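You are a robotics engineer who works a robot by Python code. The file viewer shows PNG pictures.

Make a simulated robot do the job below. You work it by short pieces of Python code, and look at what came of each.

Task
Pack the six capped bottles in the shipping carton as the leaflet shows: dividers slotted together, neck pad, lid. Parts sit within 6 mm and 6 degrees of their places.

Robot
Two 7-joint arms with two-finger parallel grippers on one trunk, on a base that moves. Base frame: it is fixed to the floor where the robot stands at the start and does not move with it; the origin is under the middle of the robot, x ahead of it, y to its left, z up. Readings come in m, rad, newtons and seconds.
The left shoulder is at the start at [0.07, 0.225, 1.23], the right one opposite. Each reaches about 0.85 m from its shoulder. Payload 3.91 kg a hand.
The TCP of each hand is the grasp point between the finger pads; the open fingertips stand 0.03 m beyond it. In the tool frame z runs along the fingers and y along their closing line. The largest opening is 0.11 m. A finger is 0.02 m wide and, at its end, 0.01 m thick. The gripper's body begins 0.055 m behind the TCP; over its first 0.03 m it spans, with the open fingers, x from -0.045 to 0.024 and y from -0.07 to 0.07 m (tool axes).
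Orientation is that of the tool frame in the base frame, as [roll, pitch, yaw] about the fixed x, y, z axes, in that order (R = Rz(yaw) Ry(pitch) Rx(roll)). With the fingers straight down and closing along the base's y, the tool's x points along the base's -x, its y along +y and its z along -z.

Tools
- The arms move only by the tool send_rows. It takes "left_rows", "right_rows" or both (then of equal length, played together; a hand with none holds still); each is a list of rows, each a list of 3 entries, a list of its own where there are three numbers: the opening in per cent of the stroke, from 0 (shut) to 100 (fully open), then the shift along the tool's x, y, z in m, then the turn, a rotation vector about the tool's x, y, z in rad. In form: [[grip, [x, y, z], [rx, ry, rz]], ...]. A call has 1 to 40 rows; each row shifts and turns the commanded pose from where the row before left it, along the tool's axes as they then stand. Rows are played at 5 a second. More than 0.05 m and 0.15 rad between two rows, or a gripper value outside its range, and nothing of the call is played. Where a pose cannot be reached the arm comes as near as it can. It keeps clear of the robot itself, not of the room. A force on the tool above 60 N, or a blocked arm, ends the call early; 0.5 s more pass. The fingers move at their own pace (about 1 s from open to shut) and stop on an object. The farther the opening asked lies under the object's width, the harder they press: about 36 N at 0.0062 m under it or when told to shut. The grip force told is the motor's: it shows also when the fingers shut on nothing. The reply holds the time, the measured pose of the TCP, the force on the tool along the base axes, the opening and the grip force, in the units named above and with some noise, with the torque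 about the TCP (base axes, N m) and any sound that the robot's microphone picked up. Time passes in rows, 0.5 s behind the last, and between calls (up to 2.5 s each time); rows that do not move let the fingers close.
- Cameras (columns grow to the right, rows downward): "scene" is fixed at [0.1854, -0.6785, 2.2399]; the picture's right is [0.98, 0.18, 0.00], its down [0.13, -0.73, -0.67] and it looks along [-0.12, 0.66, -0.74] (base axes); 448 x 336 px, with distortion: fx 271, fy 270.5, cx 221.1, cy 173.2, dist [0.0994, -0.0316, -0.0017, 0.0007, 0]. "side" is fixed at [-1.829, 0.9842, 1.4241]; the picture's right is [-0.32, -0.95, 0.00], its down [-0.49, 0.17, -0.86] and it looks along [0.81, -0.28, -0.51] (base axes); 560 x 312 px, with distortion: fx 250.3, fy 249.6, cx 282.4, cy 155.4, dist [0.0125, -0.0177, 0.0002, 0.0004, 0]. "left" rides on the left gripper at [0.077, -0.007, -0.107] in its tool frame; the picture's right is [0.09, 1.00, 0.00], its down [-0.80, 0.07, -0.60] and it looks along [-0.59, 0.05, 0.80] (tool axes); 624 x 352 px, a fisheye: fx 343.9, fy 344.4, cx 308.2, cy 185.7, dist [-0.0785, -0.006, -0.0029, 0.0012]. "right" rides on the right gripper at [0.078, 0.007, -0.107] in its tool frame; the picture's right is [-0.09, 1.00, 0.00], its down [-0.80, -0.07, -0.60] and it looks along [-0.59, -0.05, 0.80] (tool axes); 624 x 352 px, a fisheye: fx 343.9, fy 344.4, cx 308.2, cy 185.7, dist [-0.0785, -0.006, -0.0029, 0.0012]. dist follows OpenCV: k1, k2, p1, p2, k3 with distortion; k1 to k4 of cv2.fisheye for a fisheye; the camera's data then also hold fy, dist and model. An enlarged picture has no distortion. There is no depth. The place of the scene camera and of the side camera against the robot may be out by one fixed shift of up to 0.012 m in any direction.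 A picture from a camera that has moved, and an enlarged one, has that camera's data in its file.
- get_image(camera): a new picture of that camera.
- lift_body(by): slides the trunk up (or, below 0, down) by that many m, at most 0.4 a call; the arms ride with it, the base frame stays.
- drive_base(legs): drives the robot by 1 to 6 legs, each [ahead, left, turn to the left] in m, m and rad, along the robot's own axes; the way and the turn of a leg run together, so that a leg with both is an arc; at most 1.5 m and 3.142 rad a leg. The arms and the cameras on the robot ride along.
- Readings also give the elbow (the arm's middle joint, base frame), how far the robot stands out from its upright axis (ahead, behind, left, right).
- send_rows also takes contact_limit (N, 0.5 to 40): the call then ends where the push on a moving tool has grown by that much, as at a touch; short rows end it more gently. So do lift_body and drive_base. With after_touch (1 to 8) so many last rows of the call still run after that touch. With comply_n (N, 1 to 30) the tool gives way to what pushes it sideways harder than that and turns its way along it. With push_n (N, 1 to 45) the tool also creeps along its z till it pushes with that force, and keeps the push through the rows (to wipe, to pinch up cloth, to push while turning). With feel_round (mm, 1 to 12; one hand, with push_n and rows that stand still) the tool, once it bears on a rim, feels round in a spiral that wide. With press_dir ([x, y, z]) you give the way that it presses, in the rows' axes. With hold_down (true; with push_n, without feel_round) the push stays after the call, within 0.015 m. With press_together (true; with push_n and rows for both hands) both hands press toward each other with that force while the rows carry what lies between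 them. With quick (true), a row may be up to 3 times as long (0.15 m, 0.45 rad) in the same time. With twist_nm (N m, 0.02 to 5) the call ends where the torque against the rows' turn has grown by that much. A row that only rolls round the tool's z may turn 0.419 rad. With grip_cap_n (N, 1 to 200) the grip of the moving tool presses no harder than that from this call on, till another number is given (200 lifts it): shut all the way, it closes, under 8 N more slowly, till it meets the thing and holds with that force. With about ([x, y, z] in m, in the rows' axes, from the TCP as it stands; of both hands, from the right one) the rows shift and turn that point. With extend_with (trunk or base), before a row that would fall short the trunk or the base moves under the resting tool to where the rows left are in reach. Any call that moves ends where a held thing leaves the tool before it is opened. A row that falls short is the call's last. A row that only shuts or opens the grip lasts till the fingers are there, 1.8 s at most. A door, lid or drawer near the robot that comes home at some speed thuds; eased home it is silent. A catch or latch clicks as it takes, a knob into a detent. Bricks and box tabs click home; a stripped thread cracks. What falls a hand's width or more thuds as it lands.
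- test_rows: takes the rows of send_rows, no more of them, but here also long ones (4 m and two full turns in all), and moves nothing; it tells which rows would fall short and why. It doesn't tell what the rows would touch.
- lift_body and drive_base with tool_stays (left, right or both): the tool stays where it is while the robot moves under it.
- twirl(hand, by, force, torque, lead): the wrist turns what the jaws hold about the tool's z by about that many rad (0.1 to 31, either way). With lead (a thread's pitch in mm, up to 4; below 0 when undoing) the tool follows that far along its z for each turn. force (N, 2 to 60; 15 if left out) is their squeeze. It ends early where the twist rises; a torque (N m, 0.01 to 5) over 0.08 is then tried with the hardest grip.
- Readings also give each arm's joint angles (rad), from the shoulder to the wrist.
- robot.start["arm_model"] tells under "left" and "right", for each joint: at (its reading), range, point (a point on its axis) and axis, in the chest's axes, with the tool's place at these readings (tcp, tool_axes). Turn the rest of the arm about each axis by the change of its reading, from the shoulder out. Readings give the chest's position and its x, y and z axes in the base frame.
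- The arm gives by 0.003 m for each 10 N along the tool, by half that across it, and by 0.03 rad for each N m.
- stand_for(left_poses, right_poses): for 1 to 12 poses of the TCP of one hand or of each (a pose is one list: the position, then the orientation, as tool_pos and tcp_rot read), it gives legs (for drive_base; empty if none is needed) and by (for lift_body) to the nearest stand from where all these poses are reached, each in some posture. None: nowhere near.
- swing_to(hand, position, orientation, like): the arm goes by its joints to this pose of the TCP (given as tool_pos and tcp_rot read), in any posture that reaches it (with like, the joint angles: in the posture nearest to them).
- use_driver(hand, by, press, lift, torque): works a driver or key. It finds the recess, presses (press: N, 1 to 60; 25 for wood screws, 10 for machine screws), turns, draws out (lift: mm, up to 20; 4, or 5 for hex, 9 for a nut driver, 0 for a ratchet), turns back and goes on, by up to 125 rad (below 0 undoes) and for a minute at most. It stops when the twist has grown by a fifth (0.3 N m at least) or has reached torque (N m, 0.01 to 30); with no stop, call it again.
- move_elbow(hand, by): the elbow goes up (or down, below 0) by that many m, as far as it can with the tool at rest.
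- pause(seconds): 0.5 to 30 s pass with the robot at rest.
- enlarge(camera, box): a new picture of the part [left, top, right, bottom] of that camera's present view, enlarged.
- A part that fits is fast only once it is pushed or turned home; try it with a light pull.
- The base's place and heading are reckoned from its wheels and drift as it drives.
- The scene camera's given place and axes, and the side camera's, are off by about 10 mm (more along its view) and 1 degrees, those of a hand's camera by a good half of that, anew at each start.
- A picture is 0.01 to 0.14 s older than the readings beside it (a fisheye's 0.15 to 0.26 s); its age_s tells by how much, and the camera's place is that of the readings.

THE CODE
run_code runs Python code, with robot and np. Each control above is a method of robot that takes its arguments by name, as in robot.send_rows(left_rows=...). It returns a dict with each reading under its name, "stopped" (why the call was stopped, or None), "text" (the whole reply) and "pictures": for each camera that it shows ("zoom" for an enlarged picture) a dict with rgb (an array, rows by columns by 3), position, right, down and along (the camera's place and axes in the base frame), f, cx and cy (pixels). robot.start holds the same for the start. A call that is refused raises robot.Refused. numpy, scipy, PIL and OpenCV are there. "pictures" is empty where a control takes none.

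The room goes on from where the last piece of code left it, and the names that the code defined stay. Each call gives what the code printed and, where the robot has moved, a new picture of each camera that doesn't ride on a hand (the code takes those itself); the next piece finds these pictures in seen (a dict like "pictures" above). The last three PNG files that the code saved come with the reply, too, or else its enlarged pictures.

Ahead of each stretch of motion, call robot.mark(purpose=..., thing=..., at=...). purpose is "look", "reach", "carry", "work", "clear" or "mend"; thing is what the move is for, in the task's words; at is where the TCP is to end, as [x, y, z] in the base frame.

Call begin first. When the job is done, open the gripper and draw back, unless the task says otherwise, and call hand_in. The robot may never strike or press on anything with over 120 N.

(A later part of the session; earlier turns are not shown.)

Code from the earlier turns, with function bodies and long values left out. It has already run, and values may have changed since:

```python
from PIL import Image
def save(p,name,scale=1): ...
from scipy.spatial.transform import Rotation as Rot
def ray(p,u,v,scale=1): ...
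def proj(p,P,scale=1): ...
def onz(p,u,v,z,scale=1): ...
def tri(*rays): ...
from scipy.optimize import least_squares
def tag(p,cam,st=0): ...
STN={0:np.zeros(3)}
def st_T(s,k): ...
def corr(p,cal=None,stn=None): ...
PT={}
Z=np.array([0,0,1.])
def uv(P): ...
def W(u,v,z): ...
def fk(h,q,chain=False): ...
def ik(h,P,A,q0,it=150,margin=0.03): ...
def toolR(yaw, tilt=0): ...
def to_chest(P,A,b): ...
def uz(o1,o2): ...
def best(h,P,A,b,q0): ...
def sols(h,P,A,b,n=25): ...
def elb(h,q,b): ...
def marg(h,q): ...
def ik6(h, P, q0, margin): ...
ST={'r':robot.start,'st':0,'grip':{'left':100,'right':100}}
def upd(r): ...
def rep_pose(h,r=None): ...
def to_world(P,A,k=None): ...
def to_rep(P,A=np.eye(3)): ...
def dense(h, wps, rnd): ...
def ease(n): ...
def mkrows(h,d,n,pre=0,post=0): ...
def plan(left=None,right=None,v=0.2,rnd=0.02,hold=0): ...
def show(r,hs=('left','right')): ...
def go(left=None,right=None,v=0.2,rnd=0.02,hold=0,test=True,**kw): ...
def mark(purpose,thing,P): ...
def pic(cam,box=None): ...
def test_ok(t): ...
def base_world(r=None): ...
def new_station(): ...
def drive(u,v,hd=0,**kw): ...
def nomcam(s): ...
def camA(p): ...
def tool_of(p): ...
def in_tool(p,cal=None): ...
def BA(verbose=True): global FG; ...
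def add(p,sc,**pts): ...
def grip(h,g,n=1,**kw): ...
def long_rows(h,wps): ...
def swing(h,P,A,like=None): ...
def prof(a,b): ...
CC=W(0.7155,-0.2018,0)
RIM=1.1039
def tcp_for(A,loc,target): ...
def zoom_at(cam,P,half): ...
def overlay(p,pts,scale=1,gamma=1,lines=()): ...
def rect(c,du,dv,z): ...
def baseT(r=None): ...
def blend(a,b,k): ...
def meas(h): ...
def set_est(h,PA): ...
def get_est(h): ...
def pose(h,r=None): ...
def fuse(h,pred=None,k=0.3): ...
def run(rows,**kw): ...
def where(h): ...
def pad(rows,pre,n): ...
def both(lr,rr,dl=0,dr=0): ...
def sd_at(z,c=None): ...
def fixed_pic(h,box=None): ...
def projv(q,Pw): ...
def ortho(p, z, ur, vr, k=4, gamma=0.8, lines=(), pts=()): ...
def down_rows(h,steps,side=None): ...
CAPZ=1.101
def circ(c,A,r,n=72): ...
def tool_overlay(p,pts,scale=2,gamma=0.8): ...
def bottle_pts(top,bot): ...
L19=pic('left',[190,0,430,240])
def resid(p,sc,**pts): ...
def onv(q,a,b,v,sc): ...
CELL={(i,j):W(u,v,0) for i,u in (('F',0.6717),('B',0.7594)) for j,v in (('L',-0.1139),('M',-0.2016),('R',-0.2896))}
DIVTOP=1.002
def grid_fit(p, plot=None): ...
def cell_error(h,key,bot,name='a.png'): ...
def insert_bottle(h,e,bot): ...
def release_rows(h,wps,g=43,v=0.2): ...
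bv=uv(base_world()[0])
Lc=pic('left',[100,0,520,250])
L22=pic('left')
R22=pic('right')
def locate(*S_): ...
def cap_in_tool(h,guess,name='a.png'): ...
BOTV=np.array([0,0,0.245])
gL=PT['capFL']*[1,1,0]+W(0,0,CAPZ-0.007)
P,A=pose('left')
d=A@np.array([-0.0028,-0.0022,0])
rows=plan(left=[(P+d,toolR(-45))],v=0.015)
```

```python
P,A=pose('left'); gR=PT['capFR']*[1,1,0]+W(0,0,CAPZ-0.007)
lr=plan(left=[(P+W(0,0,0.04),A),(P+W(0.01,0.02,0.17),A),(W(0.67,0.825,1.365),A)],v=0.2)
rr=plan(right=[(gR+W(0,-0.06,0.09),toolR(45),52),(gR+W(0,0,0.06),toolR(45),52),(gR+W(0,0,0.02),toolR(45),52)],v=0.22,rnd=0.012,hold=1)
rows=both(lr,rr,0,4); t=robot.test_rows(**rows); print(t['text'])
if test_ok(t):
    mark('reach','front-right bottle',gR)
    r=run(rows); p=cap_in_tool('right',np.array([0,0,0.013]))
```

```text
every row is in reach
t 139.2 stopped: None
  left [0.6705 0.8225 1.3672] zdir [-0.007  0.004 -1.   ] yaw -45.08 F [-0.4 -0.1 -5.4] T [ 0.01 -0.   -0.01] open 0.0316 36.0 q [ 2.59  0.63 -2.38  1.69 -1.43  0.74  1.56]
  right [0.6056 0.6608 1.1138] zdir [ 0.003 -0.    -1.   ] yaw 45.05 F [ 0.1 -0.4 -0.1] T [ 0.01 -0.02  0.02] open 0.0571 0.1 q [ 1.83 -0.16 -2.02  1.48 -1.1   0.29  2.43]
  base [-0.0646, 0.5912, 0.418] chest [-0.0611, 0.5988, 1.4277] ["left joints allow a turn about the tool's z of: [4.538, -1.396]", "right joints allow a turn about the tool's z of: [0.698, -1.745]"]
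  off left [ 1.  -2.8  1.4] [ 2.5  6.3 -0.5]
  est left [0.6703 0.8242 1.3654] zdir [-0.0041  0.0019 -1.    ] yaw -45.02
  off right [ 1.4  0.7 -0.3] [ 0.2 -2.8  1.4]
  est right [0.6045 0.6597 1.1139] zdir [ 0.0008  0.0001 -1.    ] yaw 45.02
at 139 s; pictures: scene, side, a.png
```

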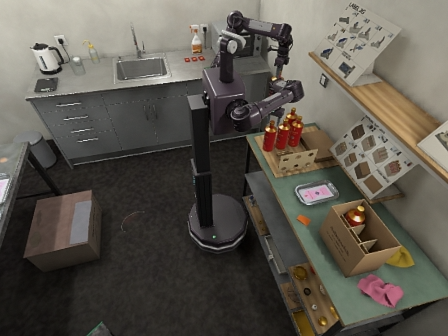

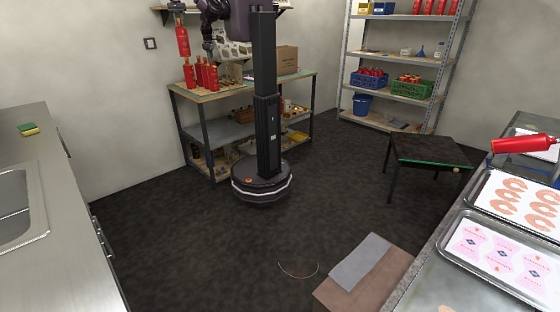

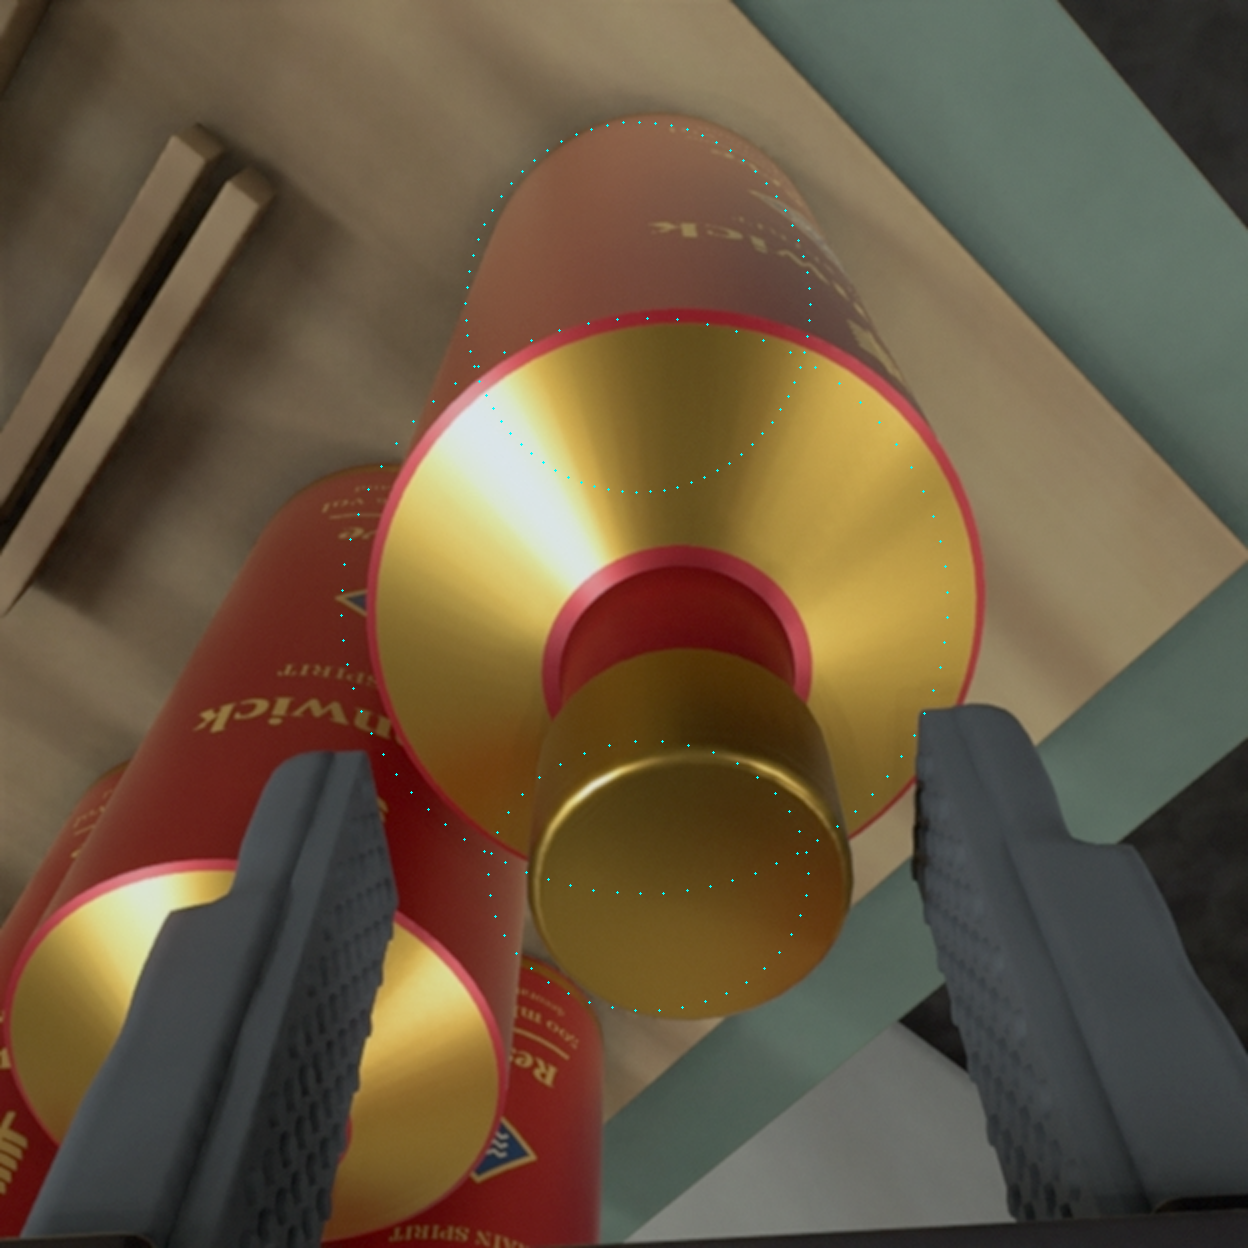

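```python
from scipy.ndimage import gaussian_filter,map_coordinates
def fit_arc(p,c0,r,arc=80,rng_=0.008,inward=1):
    # circle of radius r round the tool's z; the arc that faces the camera
    q=in_tool(p); im=p['rgb'].astype(float); red=gaussian_filter((im[...,0]-im[...,1])/(im[...,0]+im[...,1]+10),0.7)
    t=np.radians(np.linspace(-arc,arc,60)); D=np.c_[np.cos(t),np.sin(t),0*t]
    def sc(c):
        a=map_coordinates(red,projv(q,c+D*(r-0.0006))[::-1],order=1); b=map_coordinates(red,projv(q,c+D*(r+0.0006))[::-1],order=1)
        return np.clip(inward*(a-b),-0.05,0.12 if inward>0 else 0.4).mean()
    c=np.array(c0,float)
    for R_,n in ((rng_,33),(0.0008,9)):
        G=[(sc(c+[x,y,0]),x,y) for x in np.linspace(-R_,R_,n) for y in np.linspace(-R_,R_,n)]; s,x,y=max(G); c=c+[x,y,0]
    return c,s
for nm,pp,z0 in (('L19',L19,-0.007),('now',p,0.013)):
    print(nm,fit_arc(pp,[0,0,z0+0.0597],0.0385,100,inward=-1),fit_arc(pp,[0,0,z0+0.243],0.04,70))
c,_=fit_arc(p,[0,0,0.013+0.0597],0.0385,100,inward=-1); c0,_=fit_arc(L19,[0,0,-0.007+0.0597],0.0385,100,inward=-1)
SH0=c0[:2]; print(c[:2]-SH0)
```

```text
L19 (array([0.    , 0.    , 0.0527]), np.float64(0.36181544487792117)) (array([ 0.    , -0.0007,  0.236 ]), np.float64(0.11116742161902333))
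now (array([0.0012, 0.0042, 0.0727]), np.float64(0.2770610718556992)) (array([0.0015, 0.004 , 0.256 ]), np.float64(0.0635559650426655))
[0.0012 0.0042]
at 139 s; pictures: none, as the robot has not moved
```

```python
def grasp_cap(h,p,z0=0.013):
    c,s=fit_arc(p,[0,0,z0+0.0597],0.0385,100,inward=-1); P,A=pose(h); print('cap off',c,s)
    rows=plan(**{h:[(P+A@np.array([c[0],c[1],z0+0.007]),A)]},v=0.05); rows[h+'_rows']+=[[0,[0,0,0],[0,0,0]]]
    r=run(rows); return r
def in_hand(h,name=None):
    p=pic(h,[190,0,430,240]); sh,s1=fit_arc(p,[0,0,0.0527],0.0385,100,inward=-1); b,s2=fit_arc(p,[0,0,0.236],0.04,70)
    ax=(b-sh)/np.linalg.norm(b-sh); bot=b+ax*0.002; print(h,'shoulder',sh,'bottom',bot,round(s1,2),round(s2,2))
    if name: Image.fromarray(tool_overlay(p,circ(sh,np.eye(3),0.0385)+circ(b,np.eye(3),0.04),1.5)).save(name)
    return bot,ax
r=grasp_cap('right',p); in_hand('right')
if abs(r['right_opening']-0.0315)<0.002:
    P,A=pose('right'); bv=uv(base_world()[0])
    mark('carry','two bottles',W(0.754,-0.285,1.35))
    r=go(right=[(P+W(0,0,0.04),A),(P+W(0.0,-0.03,0.17),A),(W(0.69,bv[1]-0.05,1.365),A)],v=0.2)
    IH={h:in_hand(h,n) for h,n in (('left','a.png'),('right','b.png'))}
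```

```text
cap off [0.0012 0.0042 0.0727] 0.2770610718556992
t 141.3 stopped: None
  right [0.6013 0.6615 1.0928] zdir [-0.002 -0.003 -1.   ] yaw 45.22 F [0.3 0.7 0.2] T [ 0.03 -0.03 -0.02] open 0.0313 36.4 q [ 1.8  -0.18 -2.05  1.47 -1.07  0.27  2.44]
  base [-0.0646, 0.5912, 0.418] chest [-0.0612, 0.6001, 1.426] ["right joints allow a turn about the tool's z of: [0.698, -1.571]"]
  off right [ 0.3 -0.1 -0.5] [-1.8  2.8  2.6]
  est right [0.6008 0.6618 1.0938] zdir [ 0.     -0.0005 -1.    ] yaw 45.07
right shoulder [-0.0017 -0.0002  0.0527] bottom [-0.002  -0.0003  0.238 ] 0.29 0.07
t 144.8 stopped: None
  right [0.6906 0.5026 1.3637] zdir [-0.002 -0.005 -1.   ] yaw 45.22 F [ 0.2  0.2 -6.1] T [0.02 0.   0.  ] open 0.0313 35.5 q [ 2.42  0.18 -2.14  1.49 -1.29  0.85  1.97]
  base [-0.0646, 0.5912, 0.418] chest [-0.0597, 0.5992, 1.4272] ["right joints allow a turn about the tool's z of: [1.047, -5.411]"]
  off right [ 0.3 -2.9 -0.9] [-3.7  2.6  2.5]
  est right [0.6901 0.5047 1.3647] zdir [-0.0008 -0.0016 -1.    ] yaw 45.11
left shoulder [-0.0005  0.0002  0.0527] bottom [-0.0033  0.0009  0.238 ] 0.27 0.1
right shoulder [-0.0018  0.      0.0527] bottom [-0.0025 -0.0007  0.238 ] 0.28 0.05
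at 145 s; pictures: scene, side, a.png, b.png
```

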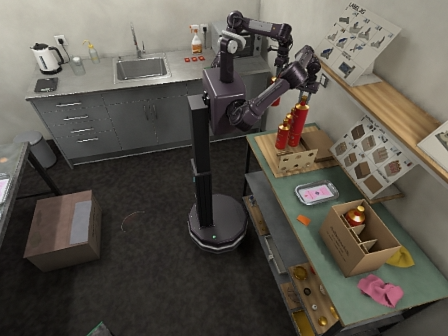

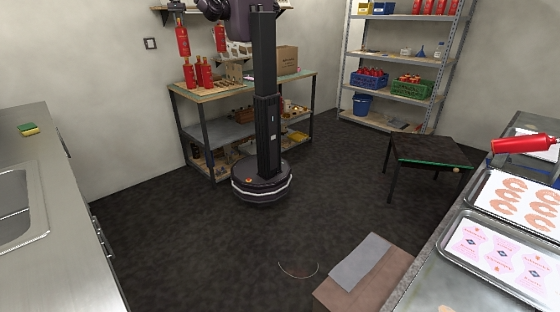

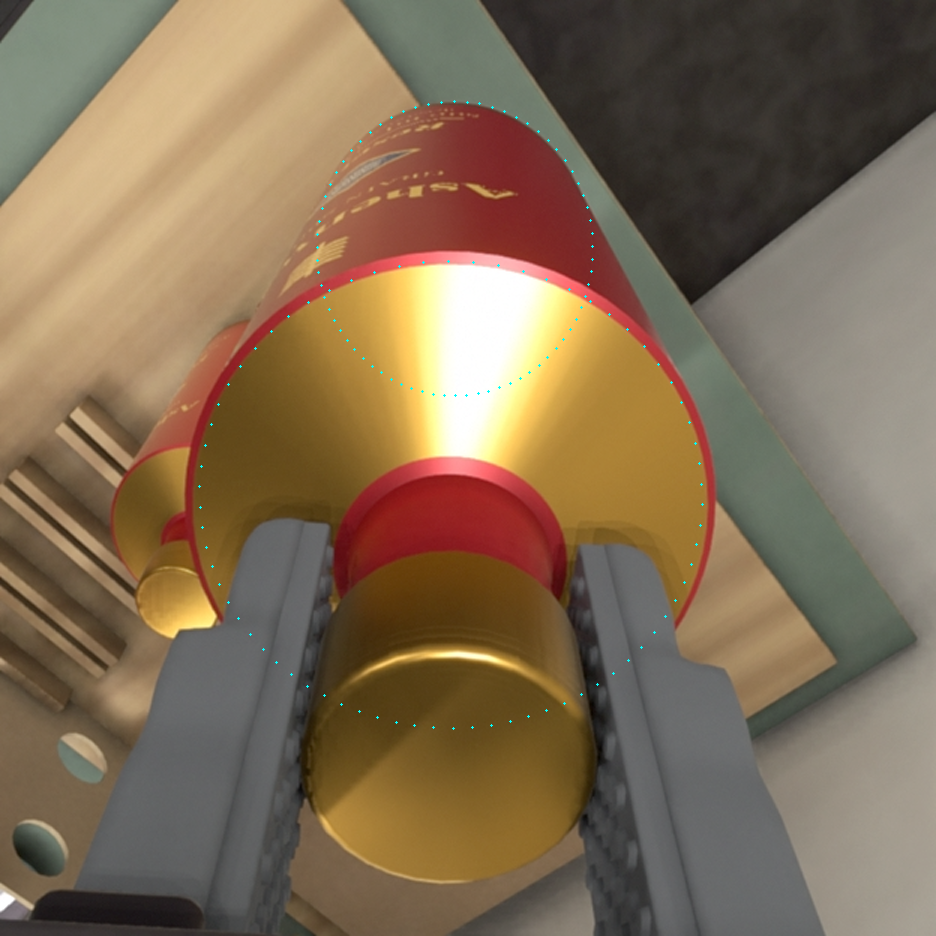

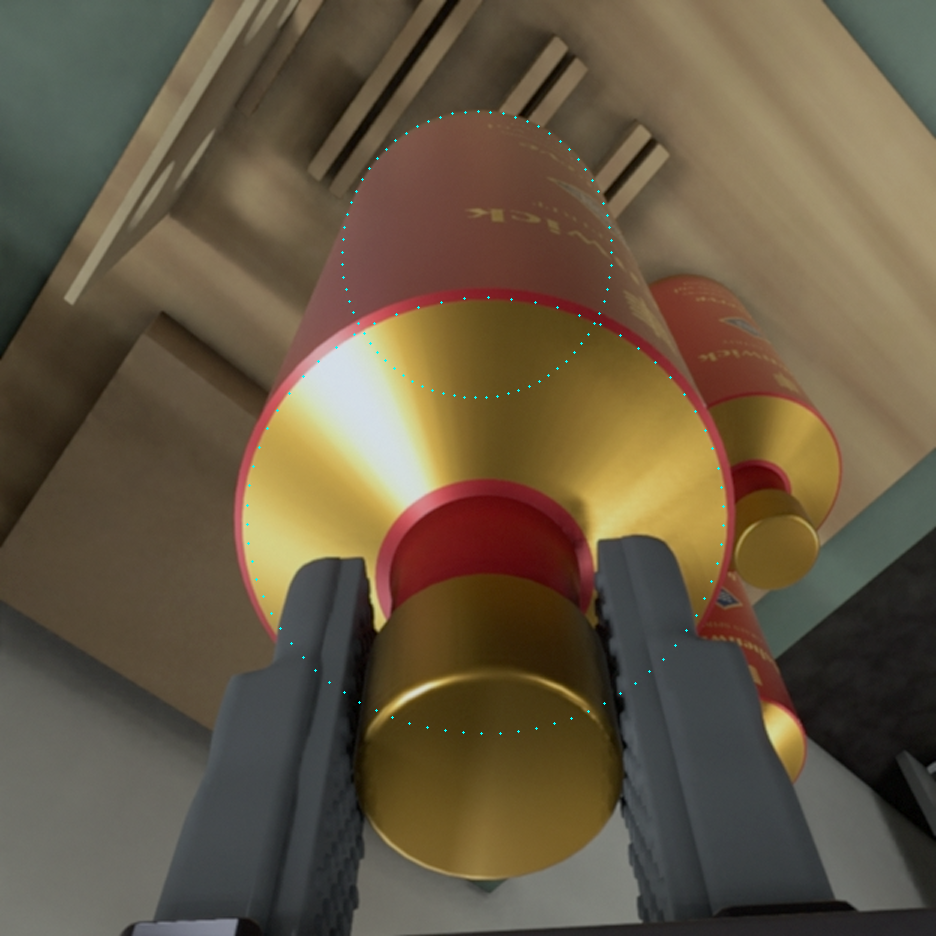

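```python
r=drive(0.185,-0.235)
for h in ('left','right'): fuse(h,None,0.5); where(h)
R23=pic('right',[150,0,470,200]); L23=pic('left')
print(grid_fit(R23))
ln=[(W(0.7155,-0.33,DIVTOP),W(0.7155,-0.074,DIVTOP))]+[(W(0.63,v,DIVTOP),W(0.80,v,DIVTOP)) for v in (-0.1577,-0.2455)]
Image.fromarray(overlay(R23,[],2,0.8,ln+rect(CC,0.089,0.133,RIM))).save('a.png'); Image.fromarray(overlay(L23,[],2,0.8,ln+rect(CC,0.089,0.133,RIM))).save('b.png')
```

```text
t 149.9 stopped: None
  left [0.6703 0.0269 1.3667] zdir [-0.007  0.005 -1.   ] yaw -45.31 F [-0.6  0.5 -4.7] T [-0.01 -0.    0.01] open 0.0316 35.9 q [ 2.59  0.64 -2.38  1.7  -1.43  0.74  1.56]
  right [ 0.689  -0.2921  1.3627] zdir [-0.001 -0.    -1.   ] yaw 44.94 F [ 0.5  1.2 -5.8] T [-0.01  0.   -0.03] open 0.0313 36.1 q [ 2.42  0.18 -2.14  1.49 -1.29  0.85  1.97]
  base [0.2549, -0.129, 0.411] chest [0.2646, -0.1261, 1.4269] []
  base uv [ 0.1818 -0.2323  0.    ] -0.589904420807683
  est left [0.6713 0.0268 1.3656] zdir [-0.0079  0.0056 -1.    ] yaw -45.32
  est right [ 0.6889 -0.2926  1.3634] zdir [-0.0016 -0.0005 -1.    ] yaw 44.91
{'long': (np.float64(0.7165), np.float64(59.603452726309726)), 'L': (np.float64(-0.1577), np.float64(49.94019612748096)), 'R': (np.float64(-0.24609999999999999), np.float64(30.070428223953176))}
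at 150 s; pictures: scene, side, a.png, b.png
```

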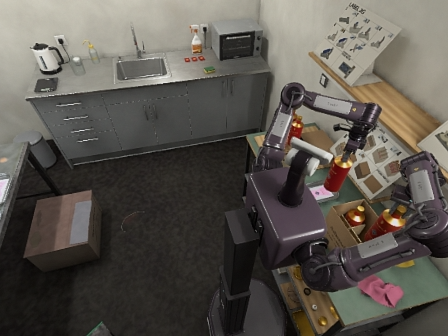

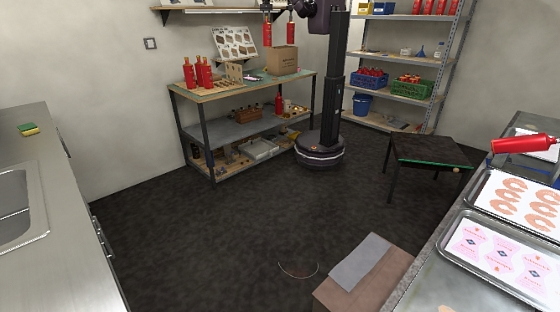

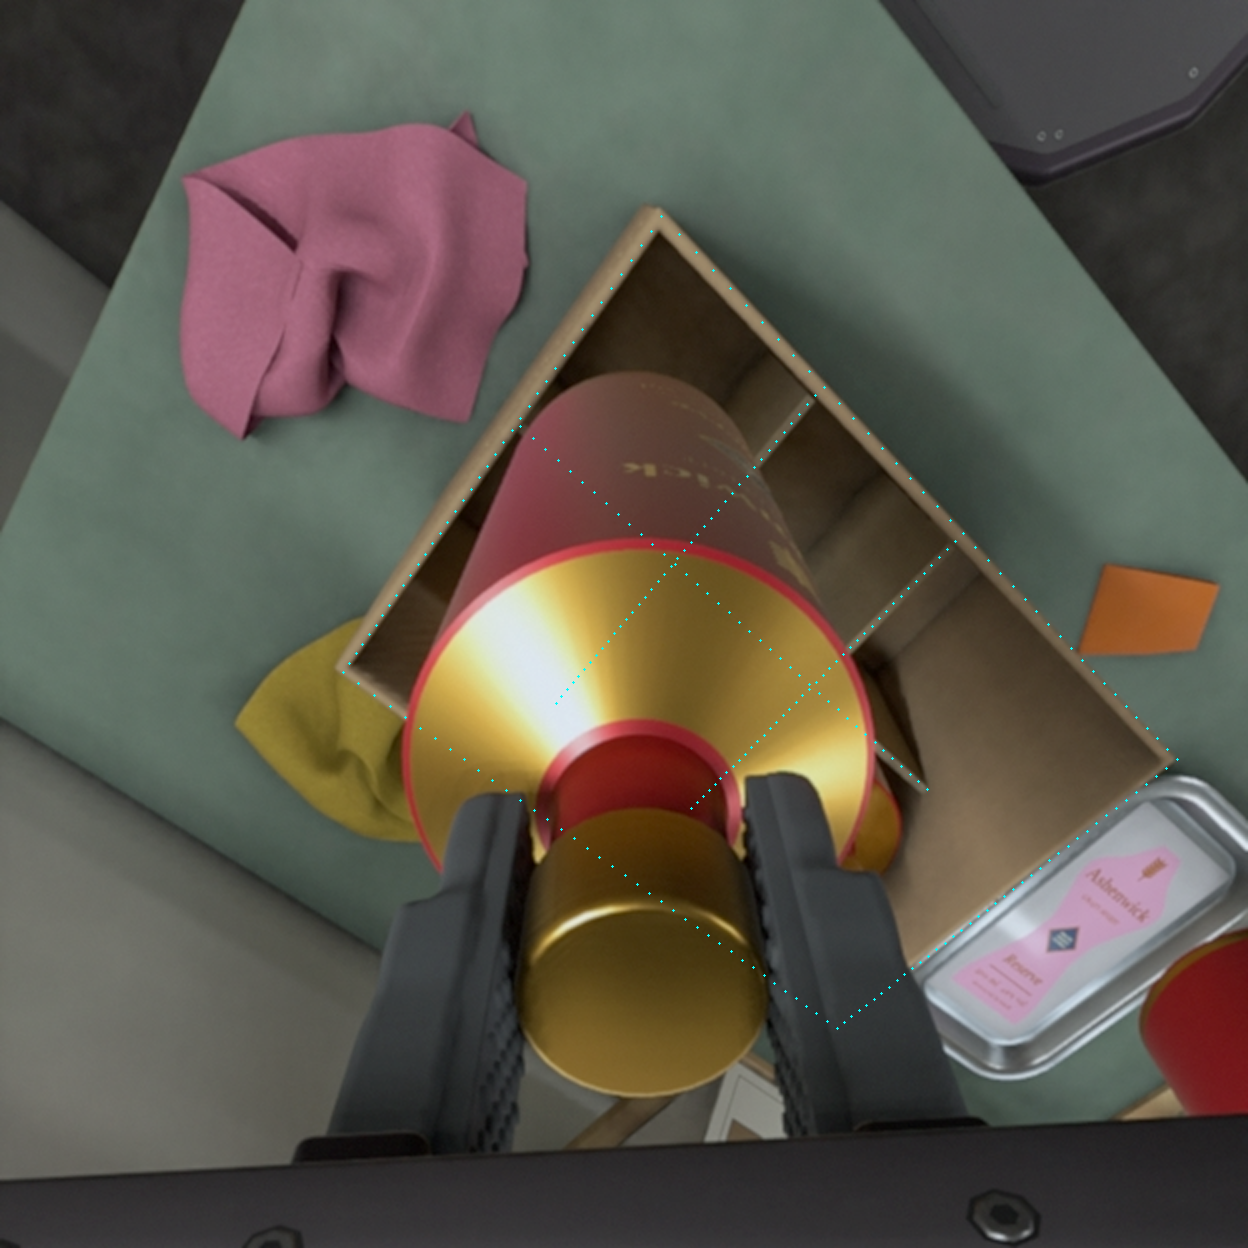

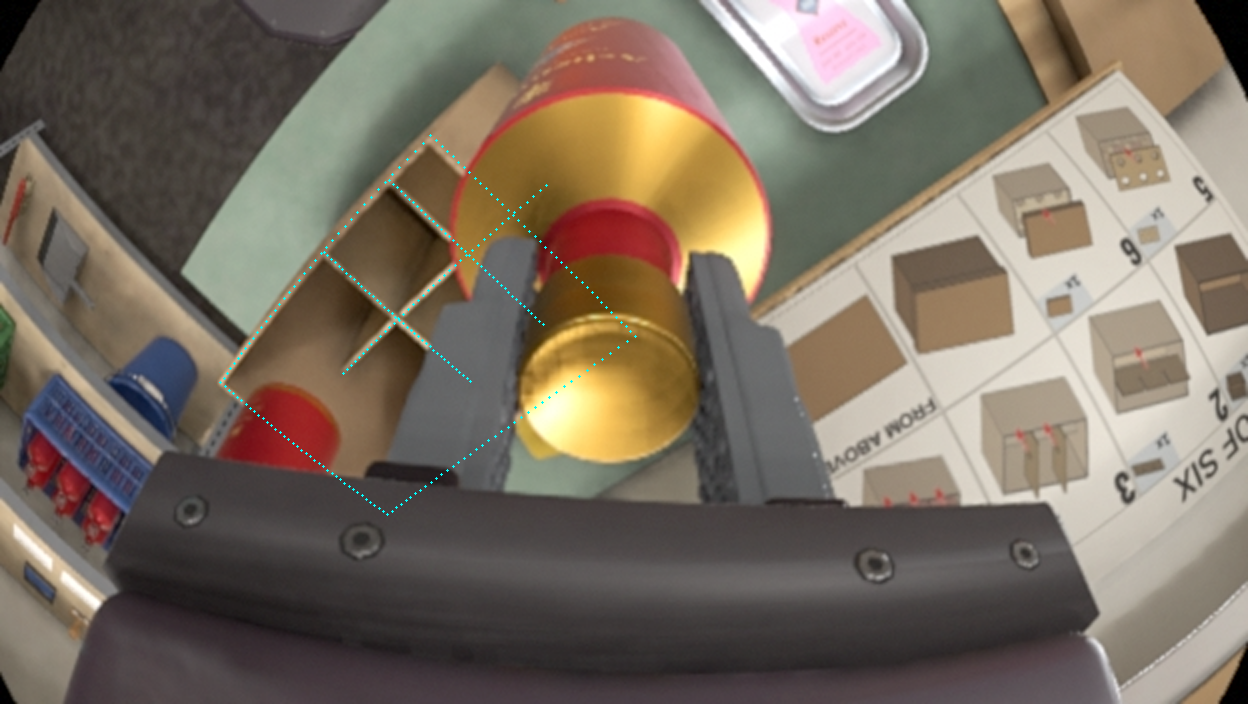

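```python
locate((R23,2,dict(c_top_FL=(1173,761),c_top_BR=(336,668))),(L23,2,dict(c_top_FR=(219,383),table_FR=(181,272))))
def plumb(A,ax):
    a=A@ax; w=np.cross(a,-Z); return Rot.from_rotvec(w).as_matrix()@A
def bottle_way(h,key,A0,bot,ax,off,off2):
    A=plumb(A0,ax); c=CELL[key]
    return [(tcp_for(A,bot,c+off+W(0,0,RIM+0.024)),A),(tcp_for(A,bot,c+off+W(0,0,RIM-0.04)),A),(tcp_for(A,bot,c+off2+W(0,0,DIVTOP+0.008)),A)]
IH['right']=in_hand('right'); bot,ax=IH['right']
mark('carry','second bottle',CELL['B','R']+W(0,0,1.09))
r=go(right=bottle_way('right',('B','R'),toolR(45),bot,ax,W(-0.008,0.008,0),W(-0.002,0.002,0)),v=0.12,rnd=0.006,hold=1)
e=cell_error('right',('B','R'),bot)
```

```text
right c_top_FL [ 0.  -0.7 -0.5]
   right c_top_BR [-0.2  0.2 -0.1]
   left c_top_FR [ 0.1  0.3 -0.3]
   left table_FR [ 0.   0.1 -0.1]
station 6 [ 0.0074 -0.008   0.0163] was [ 0.0074 -0.006   0.0101]
  est left [0.6689 0.0279 1.3656] zdir [-0.008   0.0055 -1.    ] yaw -44.97
  est right [ 0.6884 -0.2914  1.3634] zdir [-0.0016 -0.0005 -1.    ] yaw 45.26
right shoulder [-0.0018 -0.0003  0.0527] bottom [-0.0015 -0.0013  0.238 ] 0.3 0.04
t 152.4 stopped: None
  right [ 0.7563 -0.2882  1.2493] zdir [ 0.002  0.004 -1.   ] yaw 45.12 F [ 0.1 -1.2 -4.9] T [-0.02 -0.01  0.  ] open 0.0313 35.7 q [ 2.14  0.09 -2.25  1.28 -1.12  0.7   1.95]
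  base [0.2549, -0.129, 0.411] chest [0.2653, -0.1248, 1.4267] ["right joints allow a turn about the tool's z of: [1.222, -5.236]"]
  off right [0.2 0.3 0.7] [-1.4 -4.8  2.5]
  est right [ 0.7561 -0.2888  1.2482] zdir [-0.0012  0.0046 -1.    ] yaw 45.04
{'long': [0.7151, 325.0175], 'L': [-0.1559, 144.3789], 'R': [-0.2439, 151.8218]} bottom [ 0.7587 -0.2881  1.01  ] move [0.0003 0.0003 0.    ]
at 152 s; pictures: scene, side, a.png
```

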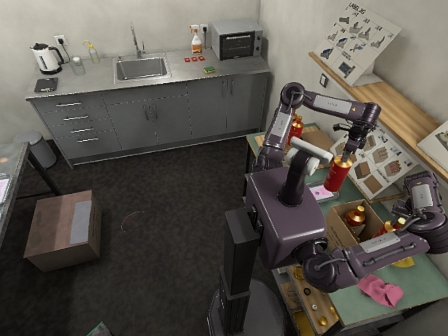

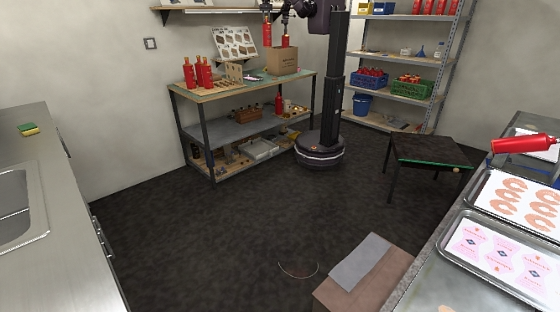

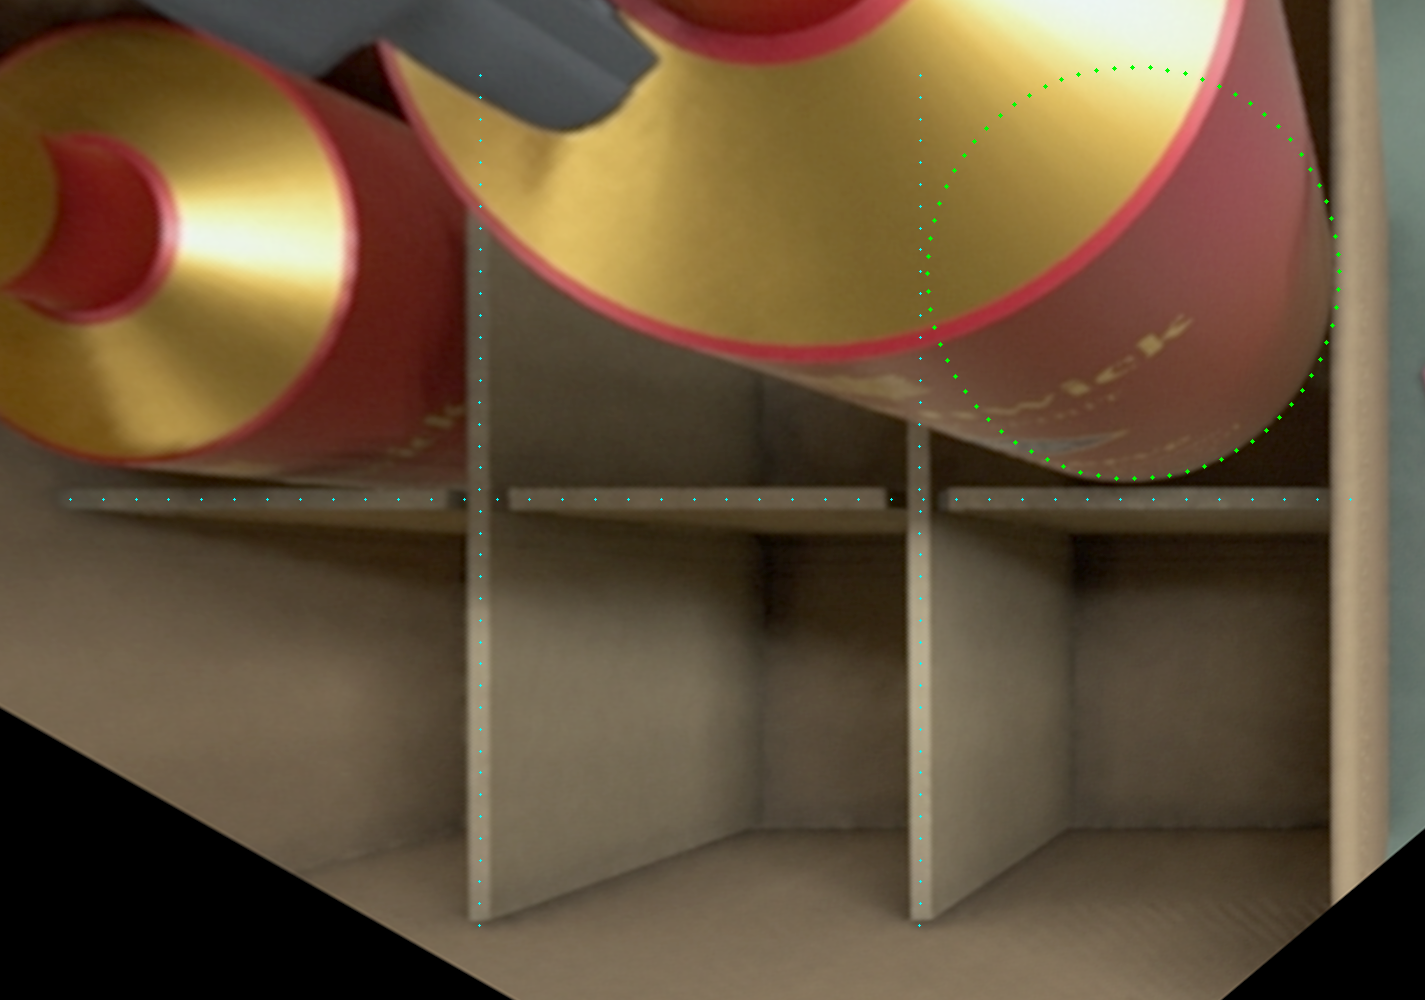

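```python
r,ok=insert_bottle('right',W(0.0005,-0.0003,0),bot); print(ok)
```

```text
t 154.8 stopped: None
  right [ 0.757  -0.289   1.2288] zdir [ 0.002  0.004 -1.   ] yaw 45.12 F [-0.1  0.4 -6.3] T [-0.02  0.02  0.01] open 0.0313 35.4 q [ 2.1   0.09 -2.25  1.28 -1.11  0.67  1.96]
  base [0.2549, -0.129, 0.411] chest [0.2656, -0.1248, 1.4267] ["right joints allow a turn about the tool's z of: [1.222, -5.236]"]
  off right [0.2 0.5 0.1] [-1.9 -2.   3. ]
  est right [ 0.7567 -0.289   1.2282] zdir [-0.0007  0.004  -1.    ] yaw 45.1
t 156.9 stopped: None
  right [ 0.7572 -0.2873  1.0991] zdir [-0.006  0.003 -1.   ] yaw 44.77 F [ 0.1  0.9 -6.8] T [0.02 0.02 0.04] open 0.0313 35.9 q [ 1.79  0.08 -2.22  1.18 -1.05  0.43  1.93]
  base [0.2549, -0.129, 0.411] chest [0.2639, -0.1243, 1.4242] ["right joints allow a turn about the tool's z of: [1.396, -5.061]"]
  off right [1.  1.6 1.2] [-0.7  4.7 -5.5]
  est right [ 0.757  -0.2885  1.0974] zdir [-0.0021  0.0038 -1.    ] yaw 45.0
t 158.9 stopped: stopped in row 7 (right hand): the force on the tool changed by as much as was asked; the commanded pose now lies on the row's line, as far along as the tool got
  right [ 0.7581 -0.2879  1.0899] zdir [-0.007  0.004 -1.   ] yaw 44.83 F [ 0.2  0.5 -5.8] T [-0.01 -0.02  0.01] open 0.0313 36.1 q [ 1.77  0.08 -2.22  1.17 -1.05  0.42  1.92]
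  base [0.2549, -0.129, 0.411] chest [0.2643, -0.1243, 1.4241] ["right joints allow a turn about the tool's z of: [1.396, -5.061]", "stopped in row 7 (right hand): the force on the tool changed by as much as was asked; the commanded pose now lies on the row's line, as far along as the tool got"]
  off right [1.1 0.2 8. ] [-1.   4.5 -2.7]
  est right [ 0.758  -0.2883  1.0894] zdir [-0.0066  0.0028 -1.    ] yaw 44.85
bottom [ 0.7585 -0.2875  0.8513]
True
at 159 s; pictures: scene, side
```

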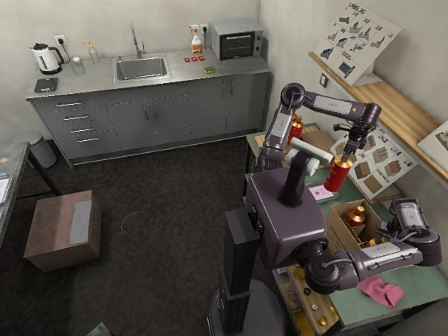

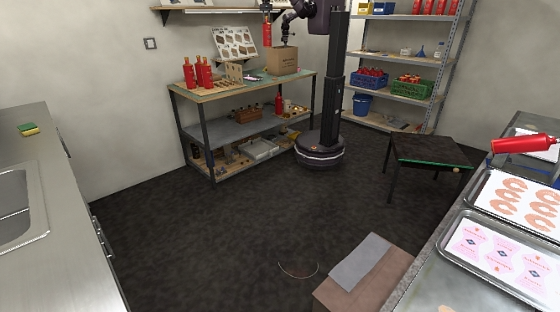

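```python
IH['left']=in_hand('left'); bot,ax=IH['left']
P,A=pose('right'); bv=uv(base_world()[0])
rr=release_rows('right',[(P+W(0,0,0.075),A,43),(W(0.67,bv[1]-0.19,1.22),toolR(45),52)])
lr=plan(left=bottle_way('left',('B','M'),toolR(-45),bot,ax,W(-0.008,-0.001,0),W(-0.002,-0.001,0)),v=0.15,rnd=0.006,hold=1)
rows=both(lr,rr,6,0); t=robot.test_rows(**rows); print(t['text'],len(rows['left_rows']))
if test_ok(t):
    mark('carry','third bottle',CELL['B','M']+W(0,0,1.09))
    r=run(rows); e=cell_error('left',('B','M'),bot)
```

```text
left shoulder [-0.0005  0.      0.0527] bottom [-0.0033  0.0003  0.238 ] 0.27 0.11
every row is in reach 22
t 164.6 stopped: None
  left [ 0.7579 -0.2007  1.2468] zdir [-0.012  0.011 -1.   ] yaw -44.91 F [-0.3 -0.9 -5.2] T [-0.    0.01 -0.02] open 0.0316 36.0 q [ 2.12  0.02 -2.24  1.2  -1.17  0.74  1.93]
  right [ 0.6692 -0.4245  1.2188] zdir [ 0.005  0.002 -1.   ] yaw 45.29 F [ 0.4 -0.3 -0.1] T [-0.05  0.01 -0.04] open 0.0562 0.1 q [ 2.18  0.65 -2.17  1.83 -1.24  0.4   1.89]
  base [0.2549, -0.129, 0.411] chest [0.2658, -0.1281, 1.4226] ["left joints allow a turn about the tool's z of: [5.236, -1.222]", "right joints allow a turn about the tool's z of: [1.047, -5.061]"]
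  off left [ 1.   2.2 -1. ] [1.7 0.3 2.1]
  est left [ 0.758  -0.2021  1.2477] zdir [-0.0121  0.0101 -0.9999] yaw -44.96
  off right [-0.6 -0.4 -1. ] [ 2.1 -4.   4.6]
  est right [ 0.6698 -0.4243  1.2197] zdir [ 0.0012  0.0006 -1.    ] yaw 45.08
{'long': [0.7161, 227.1786], 'L': [-0.1559, 155.5986], 'R': [-0.2445, 134.2635]} bottom [ 0.7589 -0.1996  1.0091] move [ 0.0011 -0.0006  0.    ]
at 165 s; pictures: scene, side, a.png
```

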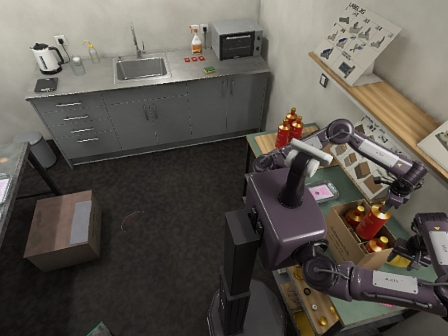

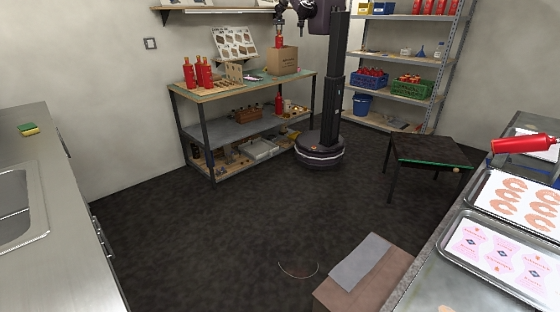

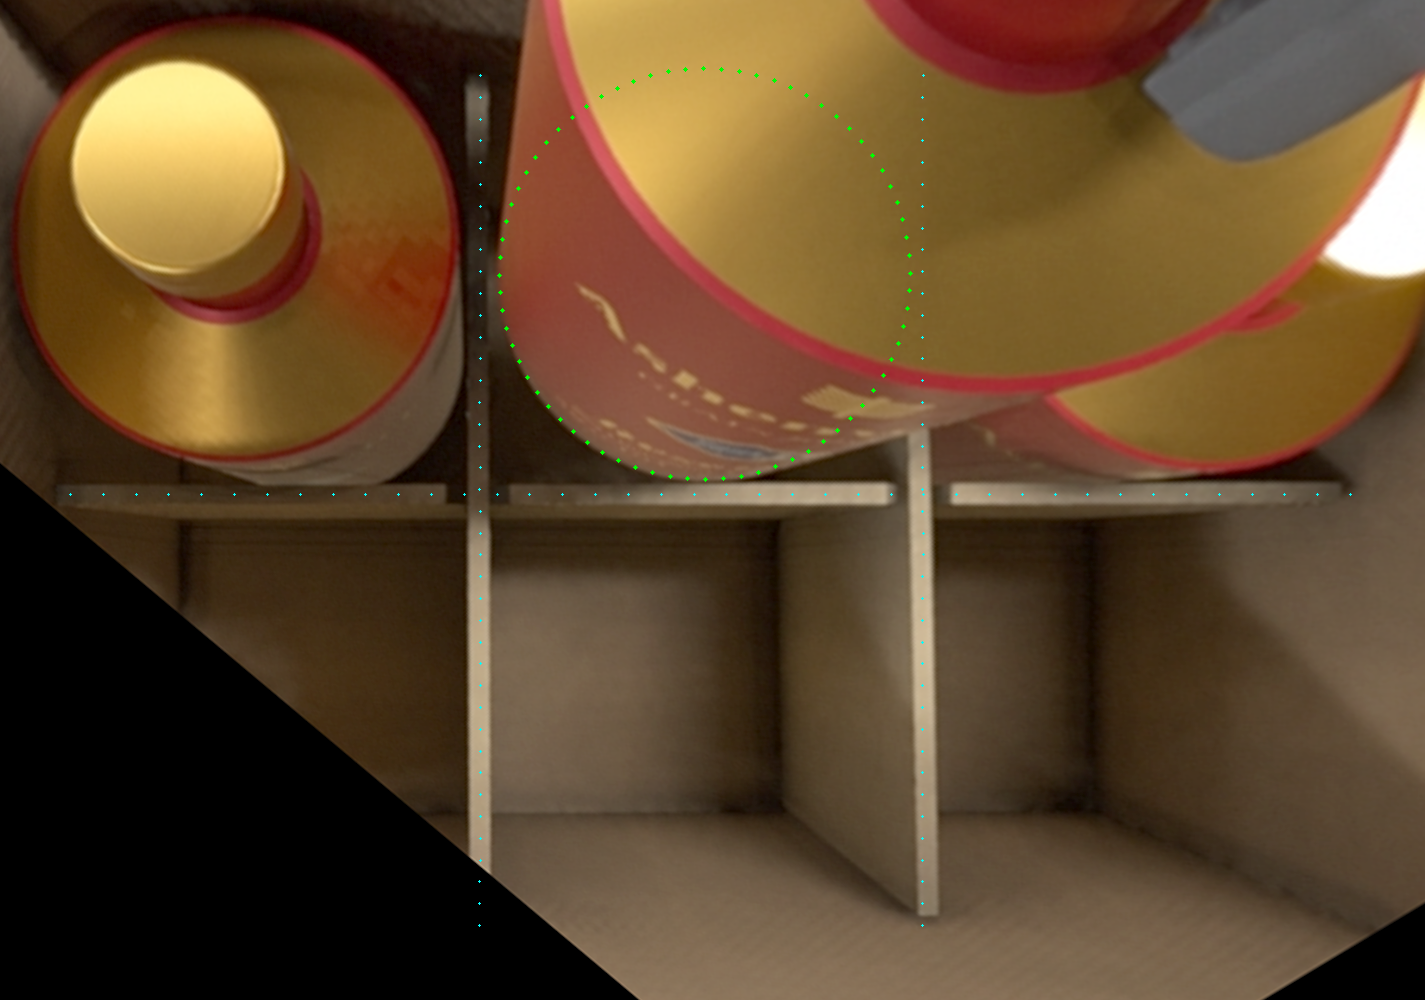

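```python
r,ok=insert_bottle('left',W(0.001,-0.0001,0),bot); print(ok); save(pic('left'),'a.png',2)
```

```text
t 166.2 stopped: None
  left [ 0.7573 -0.2012  1.2273] zdir [-0.013  0.012 -1.   ] yaw -44.91 F [-0.5 -0.6 -5.8] T [ 0.01 -0.05 -0.01] open 0.0316 36.0 q [ 2.08  0.02 -2.25  1.21 -1.13  0.71  1.96]
  base [0.2549, -0.129, 0.411] chest [0.2661, -0.1281, 1.4241] ["left joints allow a turn about the tool's z of: [5.236, -1.222]"]
  off left [-1.2  0.7 -1. ] [1.6 1.1 0.9]
  est left [ 0.7586 -0.202   1.2274] zdir [-0.0124  0.0106 -0.9999] yaw -44.95
t 168.5 stopped: None
  left [ 0.757  -0.2014  1.0991] zdir [-0.013  0.012 -1.   ] yaw -44.91 F [ 0.5  0.2 -5.8] T [-0.04  0.01 -0.01] open 0.0316 35.9 q [ 1.78  0.02 -2.22  1.13 -1.08  0.46  1.94]
  base [0.2549, -0.129, 0.411] chest [0.2657, -0.1283, 1.4233] ["left joints allow a turn about the tool's z of: [5.236, -1.396]"]
  off left [-1.4 -0.2  1.2] [ 1.  -0.3  1.1]
  est left [ 0.7582 -0.202   1.0974] zdir [-0.0123  0.0109 -0.9999] yaw -44.93
t 170.5 stopped: stopped in row 8 (left hand): the force on the tool changed by as much as was asked; the commanded pose now lies on the row's line, as far along as the tool got
  left [ 0.7583 -0.2013  1.088 ] zdir [-0.014  0.013 -1.   ] yaw -44.79 F [-0.   0.1 -5.7] T [0.   0.   0.01] open 0.0316 35.6 q [ 1.76  0.01 -2.22  1.1  -1.07  0.45  1.93]
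  base [0.2549, -0.129, 0.411] chest [0.2661, -0.1282, 1.4233] ["left joints allow a turn about the tool's z of: [5.236, -1.396]", "stopped in row 8 (left hand): the force on the tool changed by as much as was asked; the commanded pose now lies on the row's line, as far along as the tool got"]
  off left [0.3 0.3 6.2] [1.3 1.6 1.1]
  est left [ 0.7585 -0.2017  1.0876] zdir [-0.0139  0.0122 -0.9998] yaw -44.86
bottom [ 0.7578 -0.2009  0.8496]
True
at 171 s; pictures: scene, side, a.png
```

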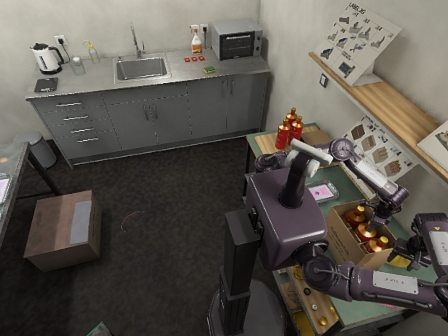

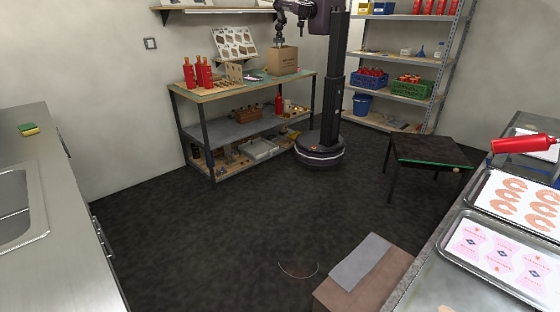

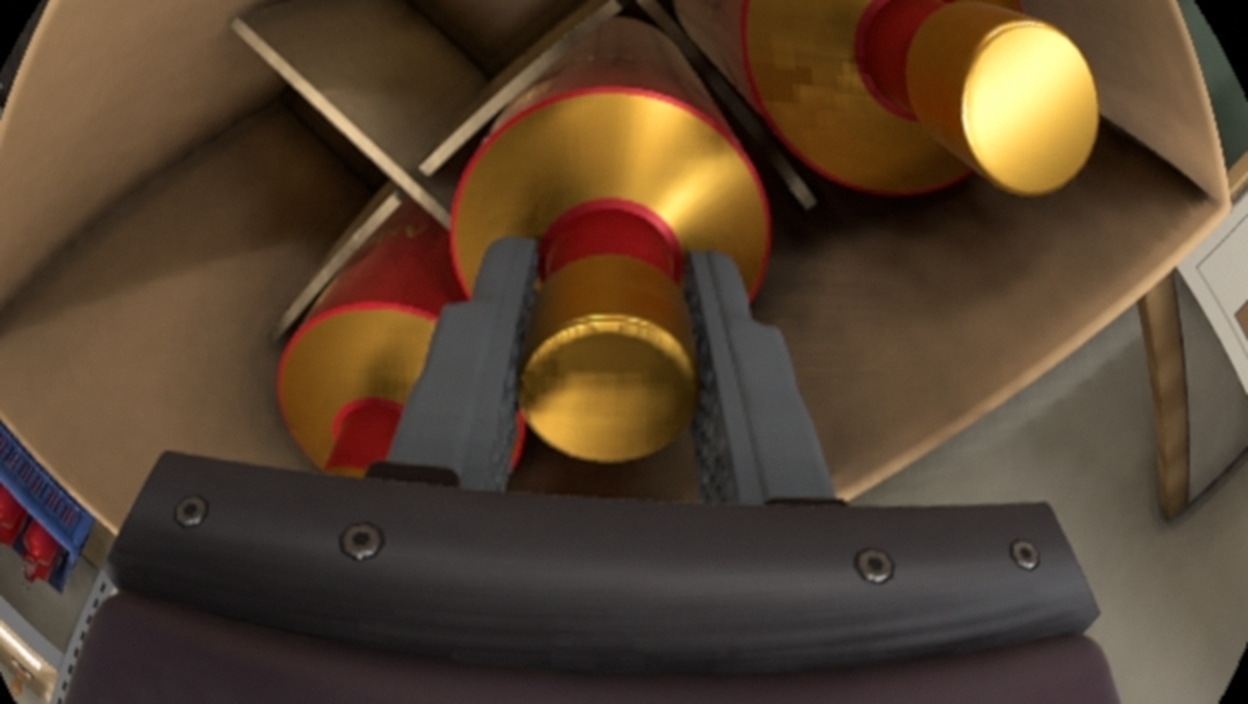

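```python
P,A=pose('left'); bv=uv(base_world()[0])
mark('clear','third bottle',W(0.72,bv[1]+0.15,1.21))
r=run(release_rows('left',[(P+W(0,0,0.075),A,43),(W(0.72,bv[1]+0.15,1.21),toolR(-45,8),52)]))
Lc=pic('left',[100,0,520,250]); save(Lc,'a.png',1.6)
mark('reach','back-left bottle',W(0.8045,0.7607,1.094))
r=drive(0.185,0.60)
for h in ('left','right'): fuse(h,None,0.5); where(h)
L24=pic('left'); R24=pic('right')
names=['capMR','capBR','capBL','pad_top_F','pad_top_B','board_FR','board_FL','board_BL','table_BL','lid_top_FR','lid_top_BL']
Image.fromarray(overlay(L24,[PT[n] for n in names],2,0.9)).save('b.png'); Image.fromarray(overlay(R24,[PT[n] for n in names],2,0.9)).save('c.png')
```

```text
t 173.7 stopped: None
  left [ 0.7202 -0.0817  1.2096] zdir [ 0.1   -0.103 -0.99 ] yaw -45.03 F [ 0.5  0.1 -0.3] T [ 0.02 -0.03  0.  ] open 0.0576 0.0 q [ 2.09  0.59 -2.14  1.7  -1.1   0.35  1.88]
  base [0.2549, -0.129, 0.411] chest [0.2643, -0.1271, 1.4236] ["left joints allow a turn about the tool's z of: [5.061, -1.222]"]
  off left [ 0.5  1.7 -0.7] [-4.1 -2.7 -0.6]
  est left [ 0.7201 -0.0836  1.2098] zdir [ 0.0992 -0.0996 -0.9901] yaw -45.01
t 178.4 stopped: None
  left [0.7256 0.7582 1.2098] zdir [ 0.104 -0.104 -0.989] yaw -45.24 F [ 0.3 -0.5 -0.1] T [-0.01  0.   -0.01] open 0.0576 0.0 q [ 2.09  0.59 -2.14  1.7  -1.1   0.34  1.89]
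  right [0.6741 0.4161 1.219 ] zdir [ 0.006 -0.    -1.   ] yaw 45.0 F [ 0.9  0.1 -0.6] T [-0.02 -0.02  0.02] open 0.0562 0.1 q [ 2.17  0.64 -2.17  1.83 -1.24  0.4   1.89]
  base [-0.0745, 0.6391, 0.413] chest [-0.0708, 0.6445, 1.4236] []
  base uv [0.1894 0.6015 0.    ] -0.1238715014657797
  est left [0.7257 0.7578 1.2091] zdir [ 0.1027 -0.1033 -0.9893] yaw -45.25
  est right [0.6739 0.4161 1.2196] zdir [ 0.0053 -0.0008 -1.    ] yaw 45.08
at 178 s; pictures: scene, side, a.png, b.png, c.png
```

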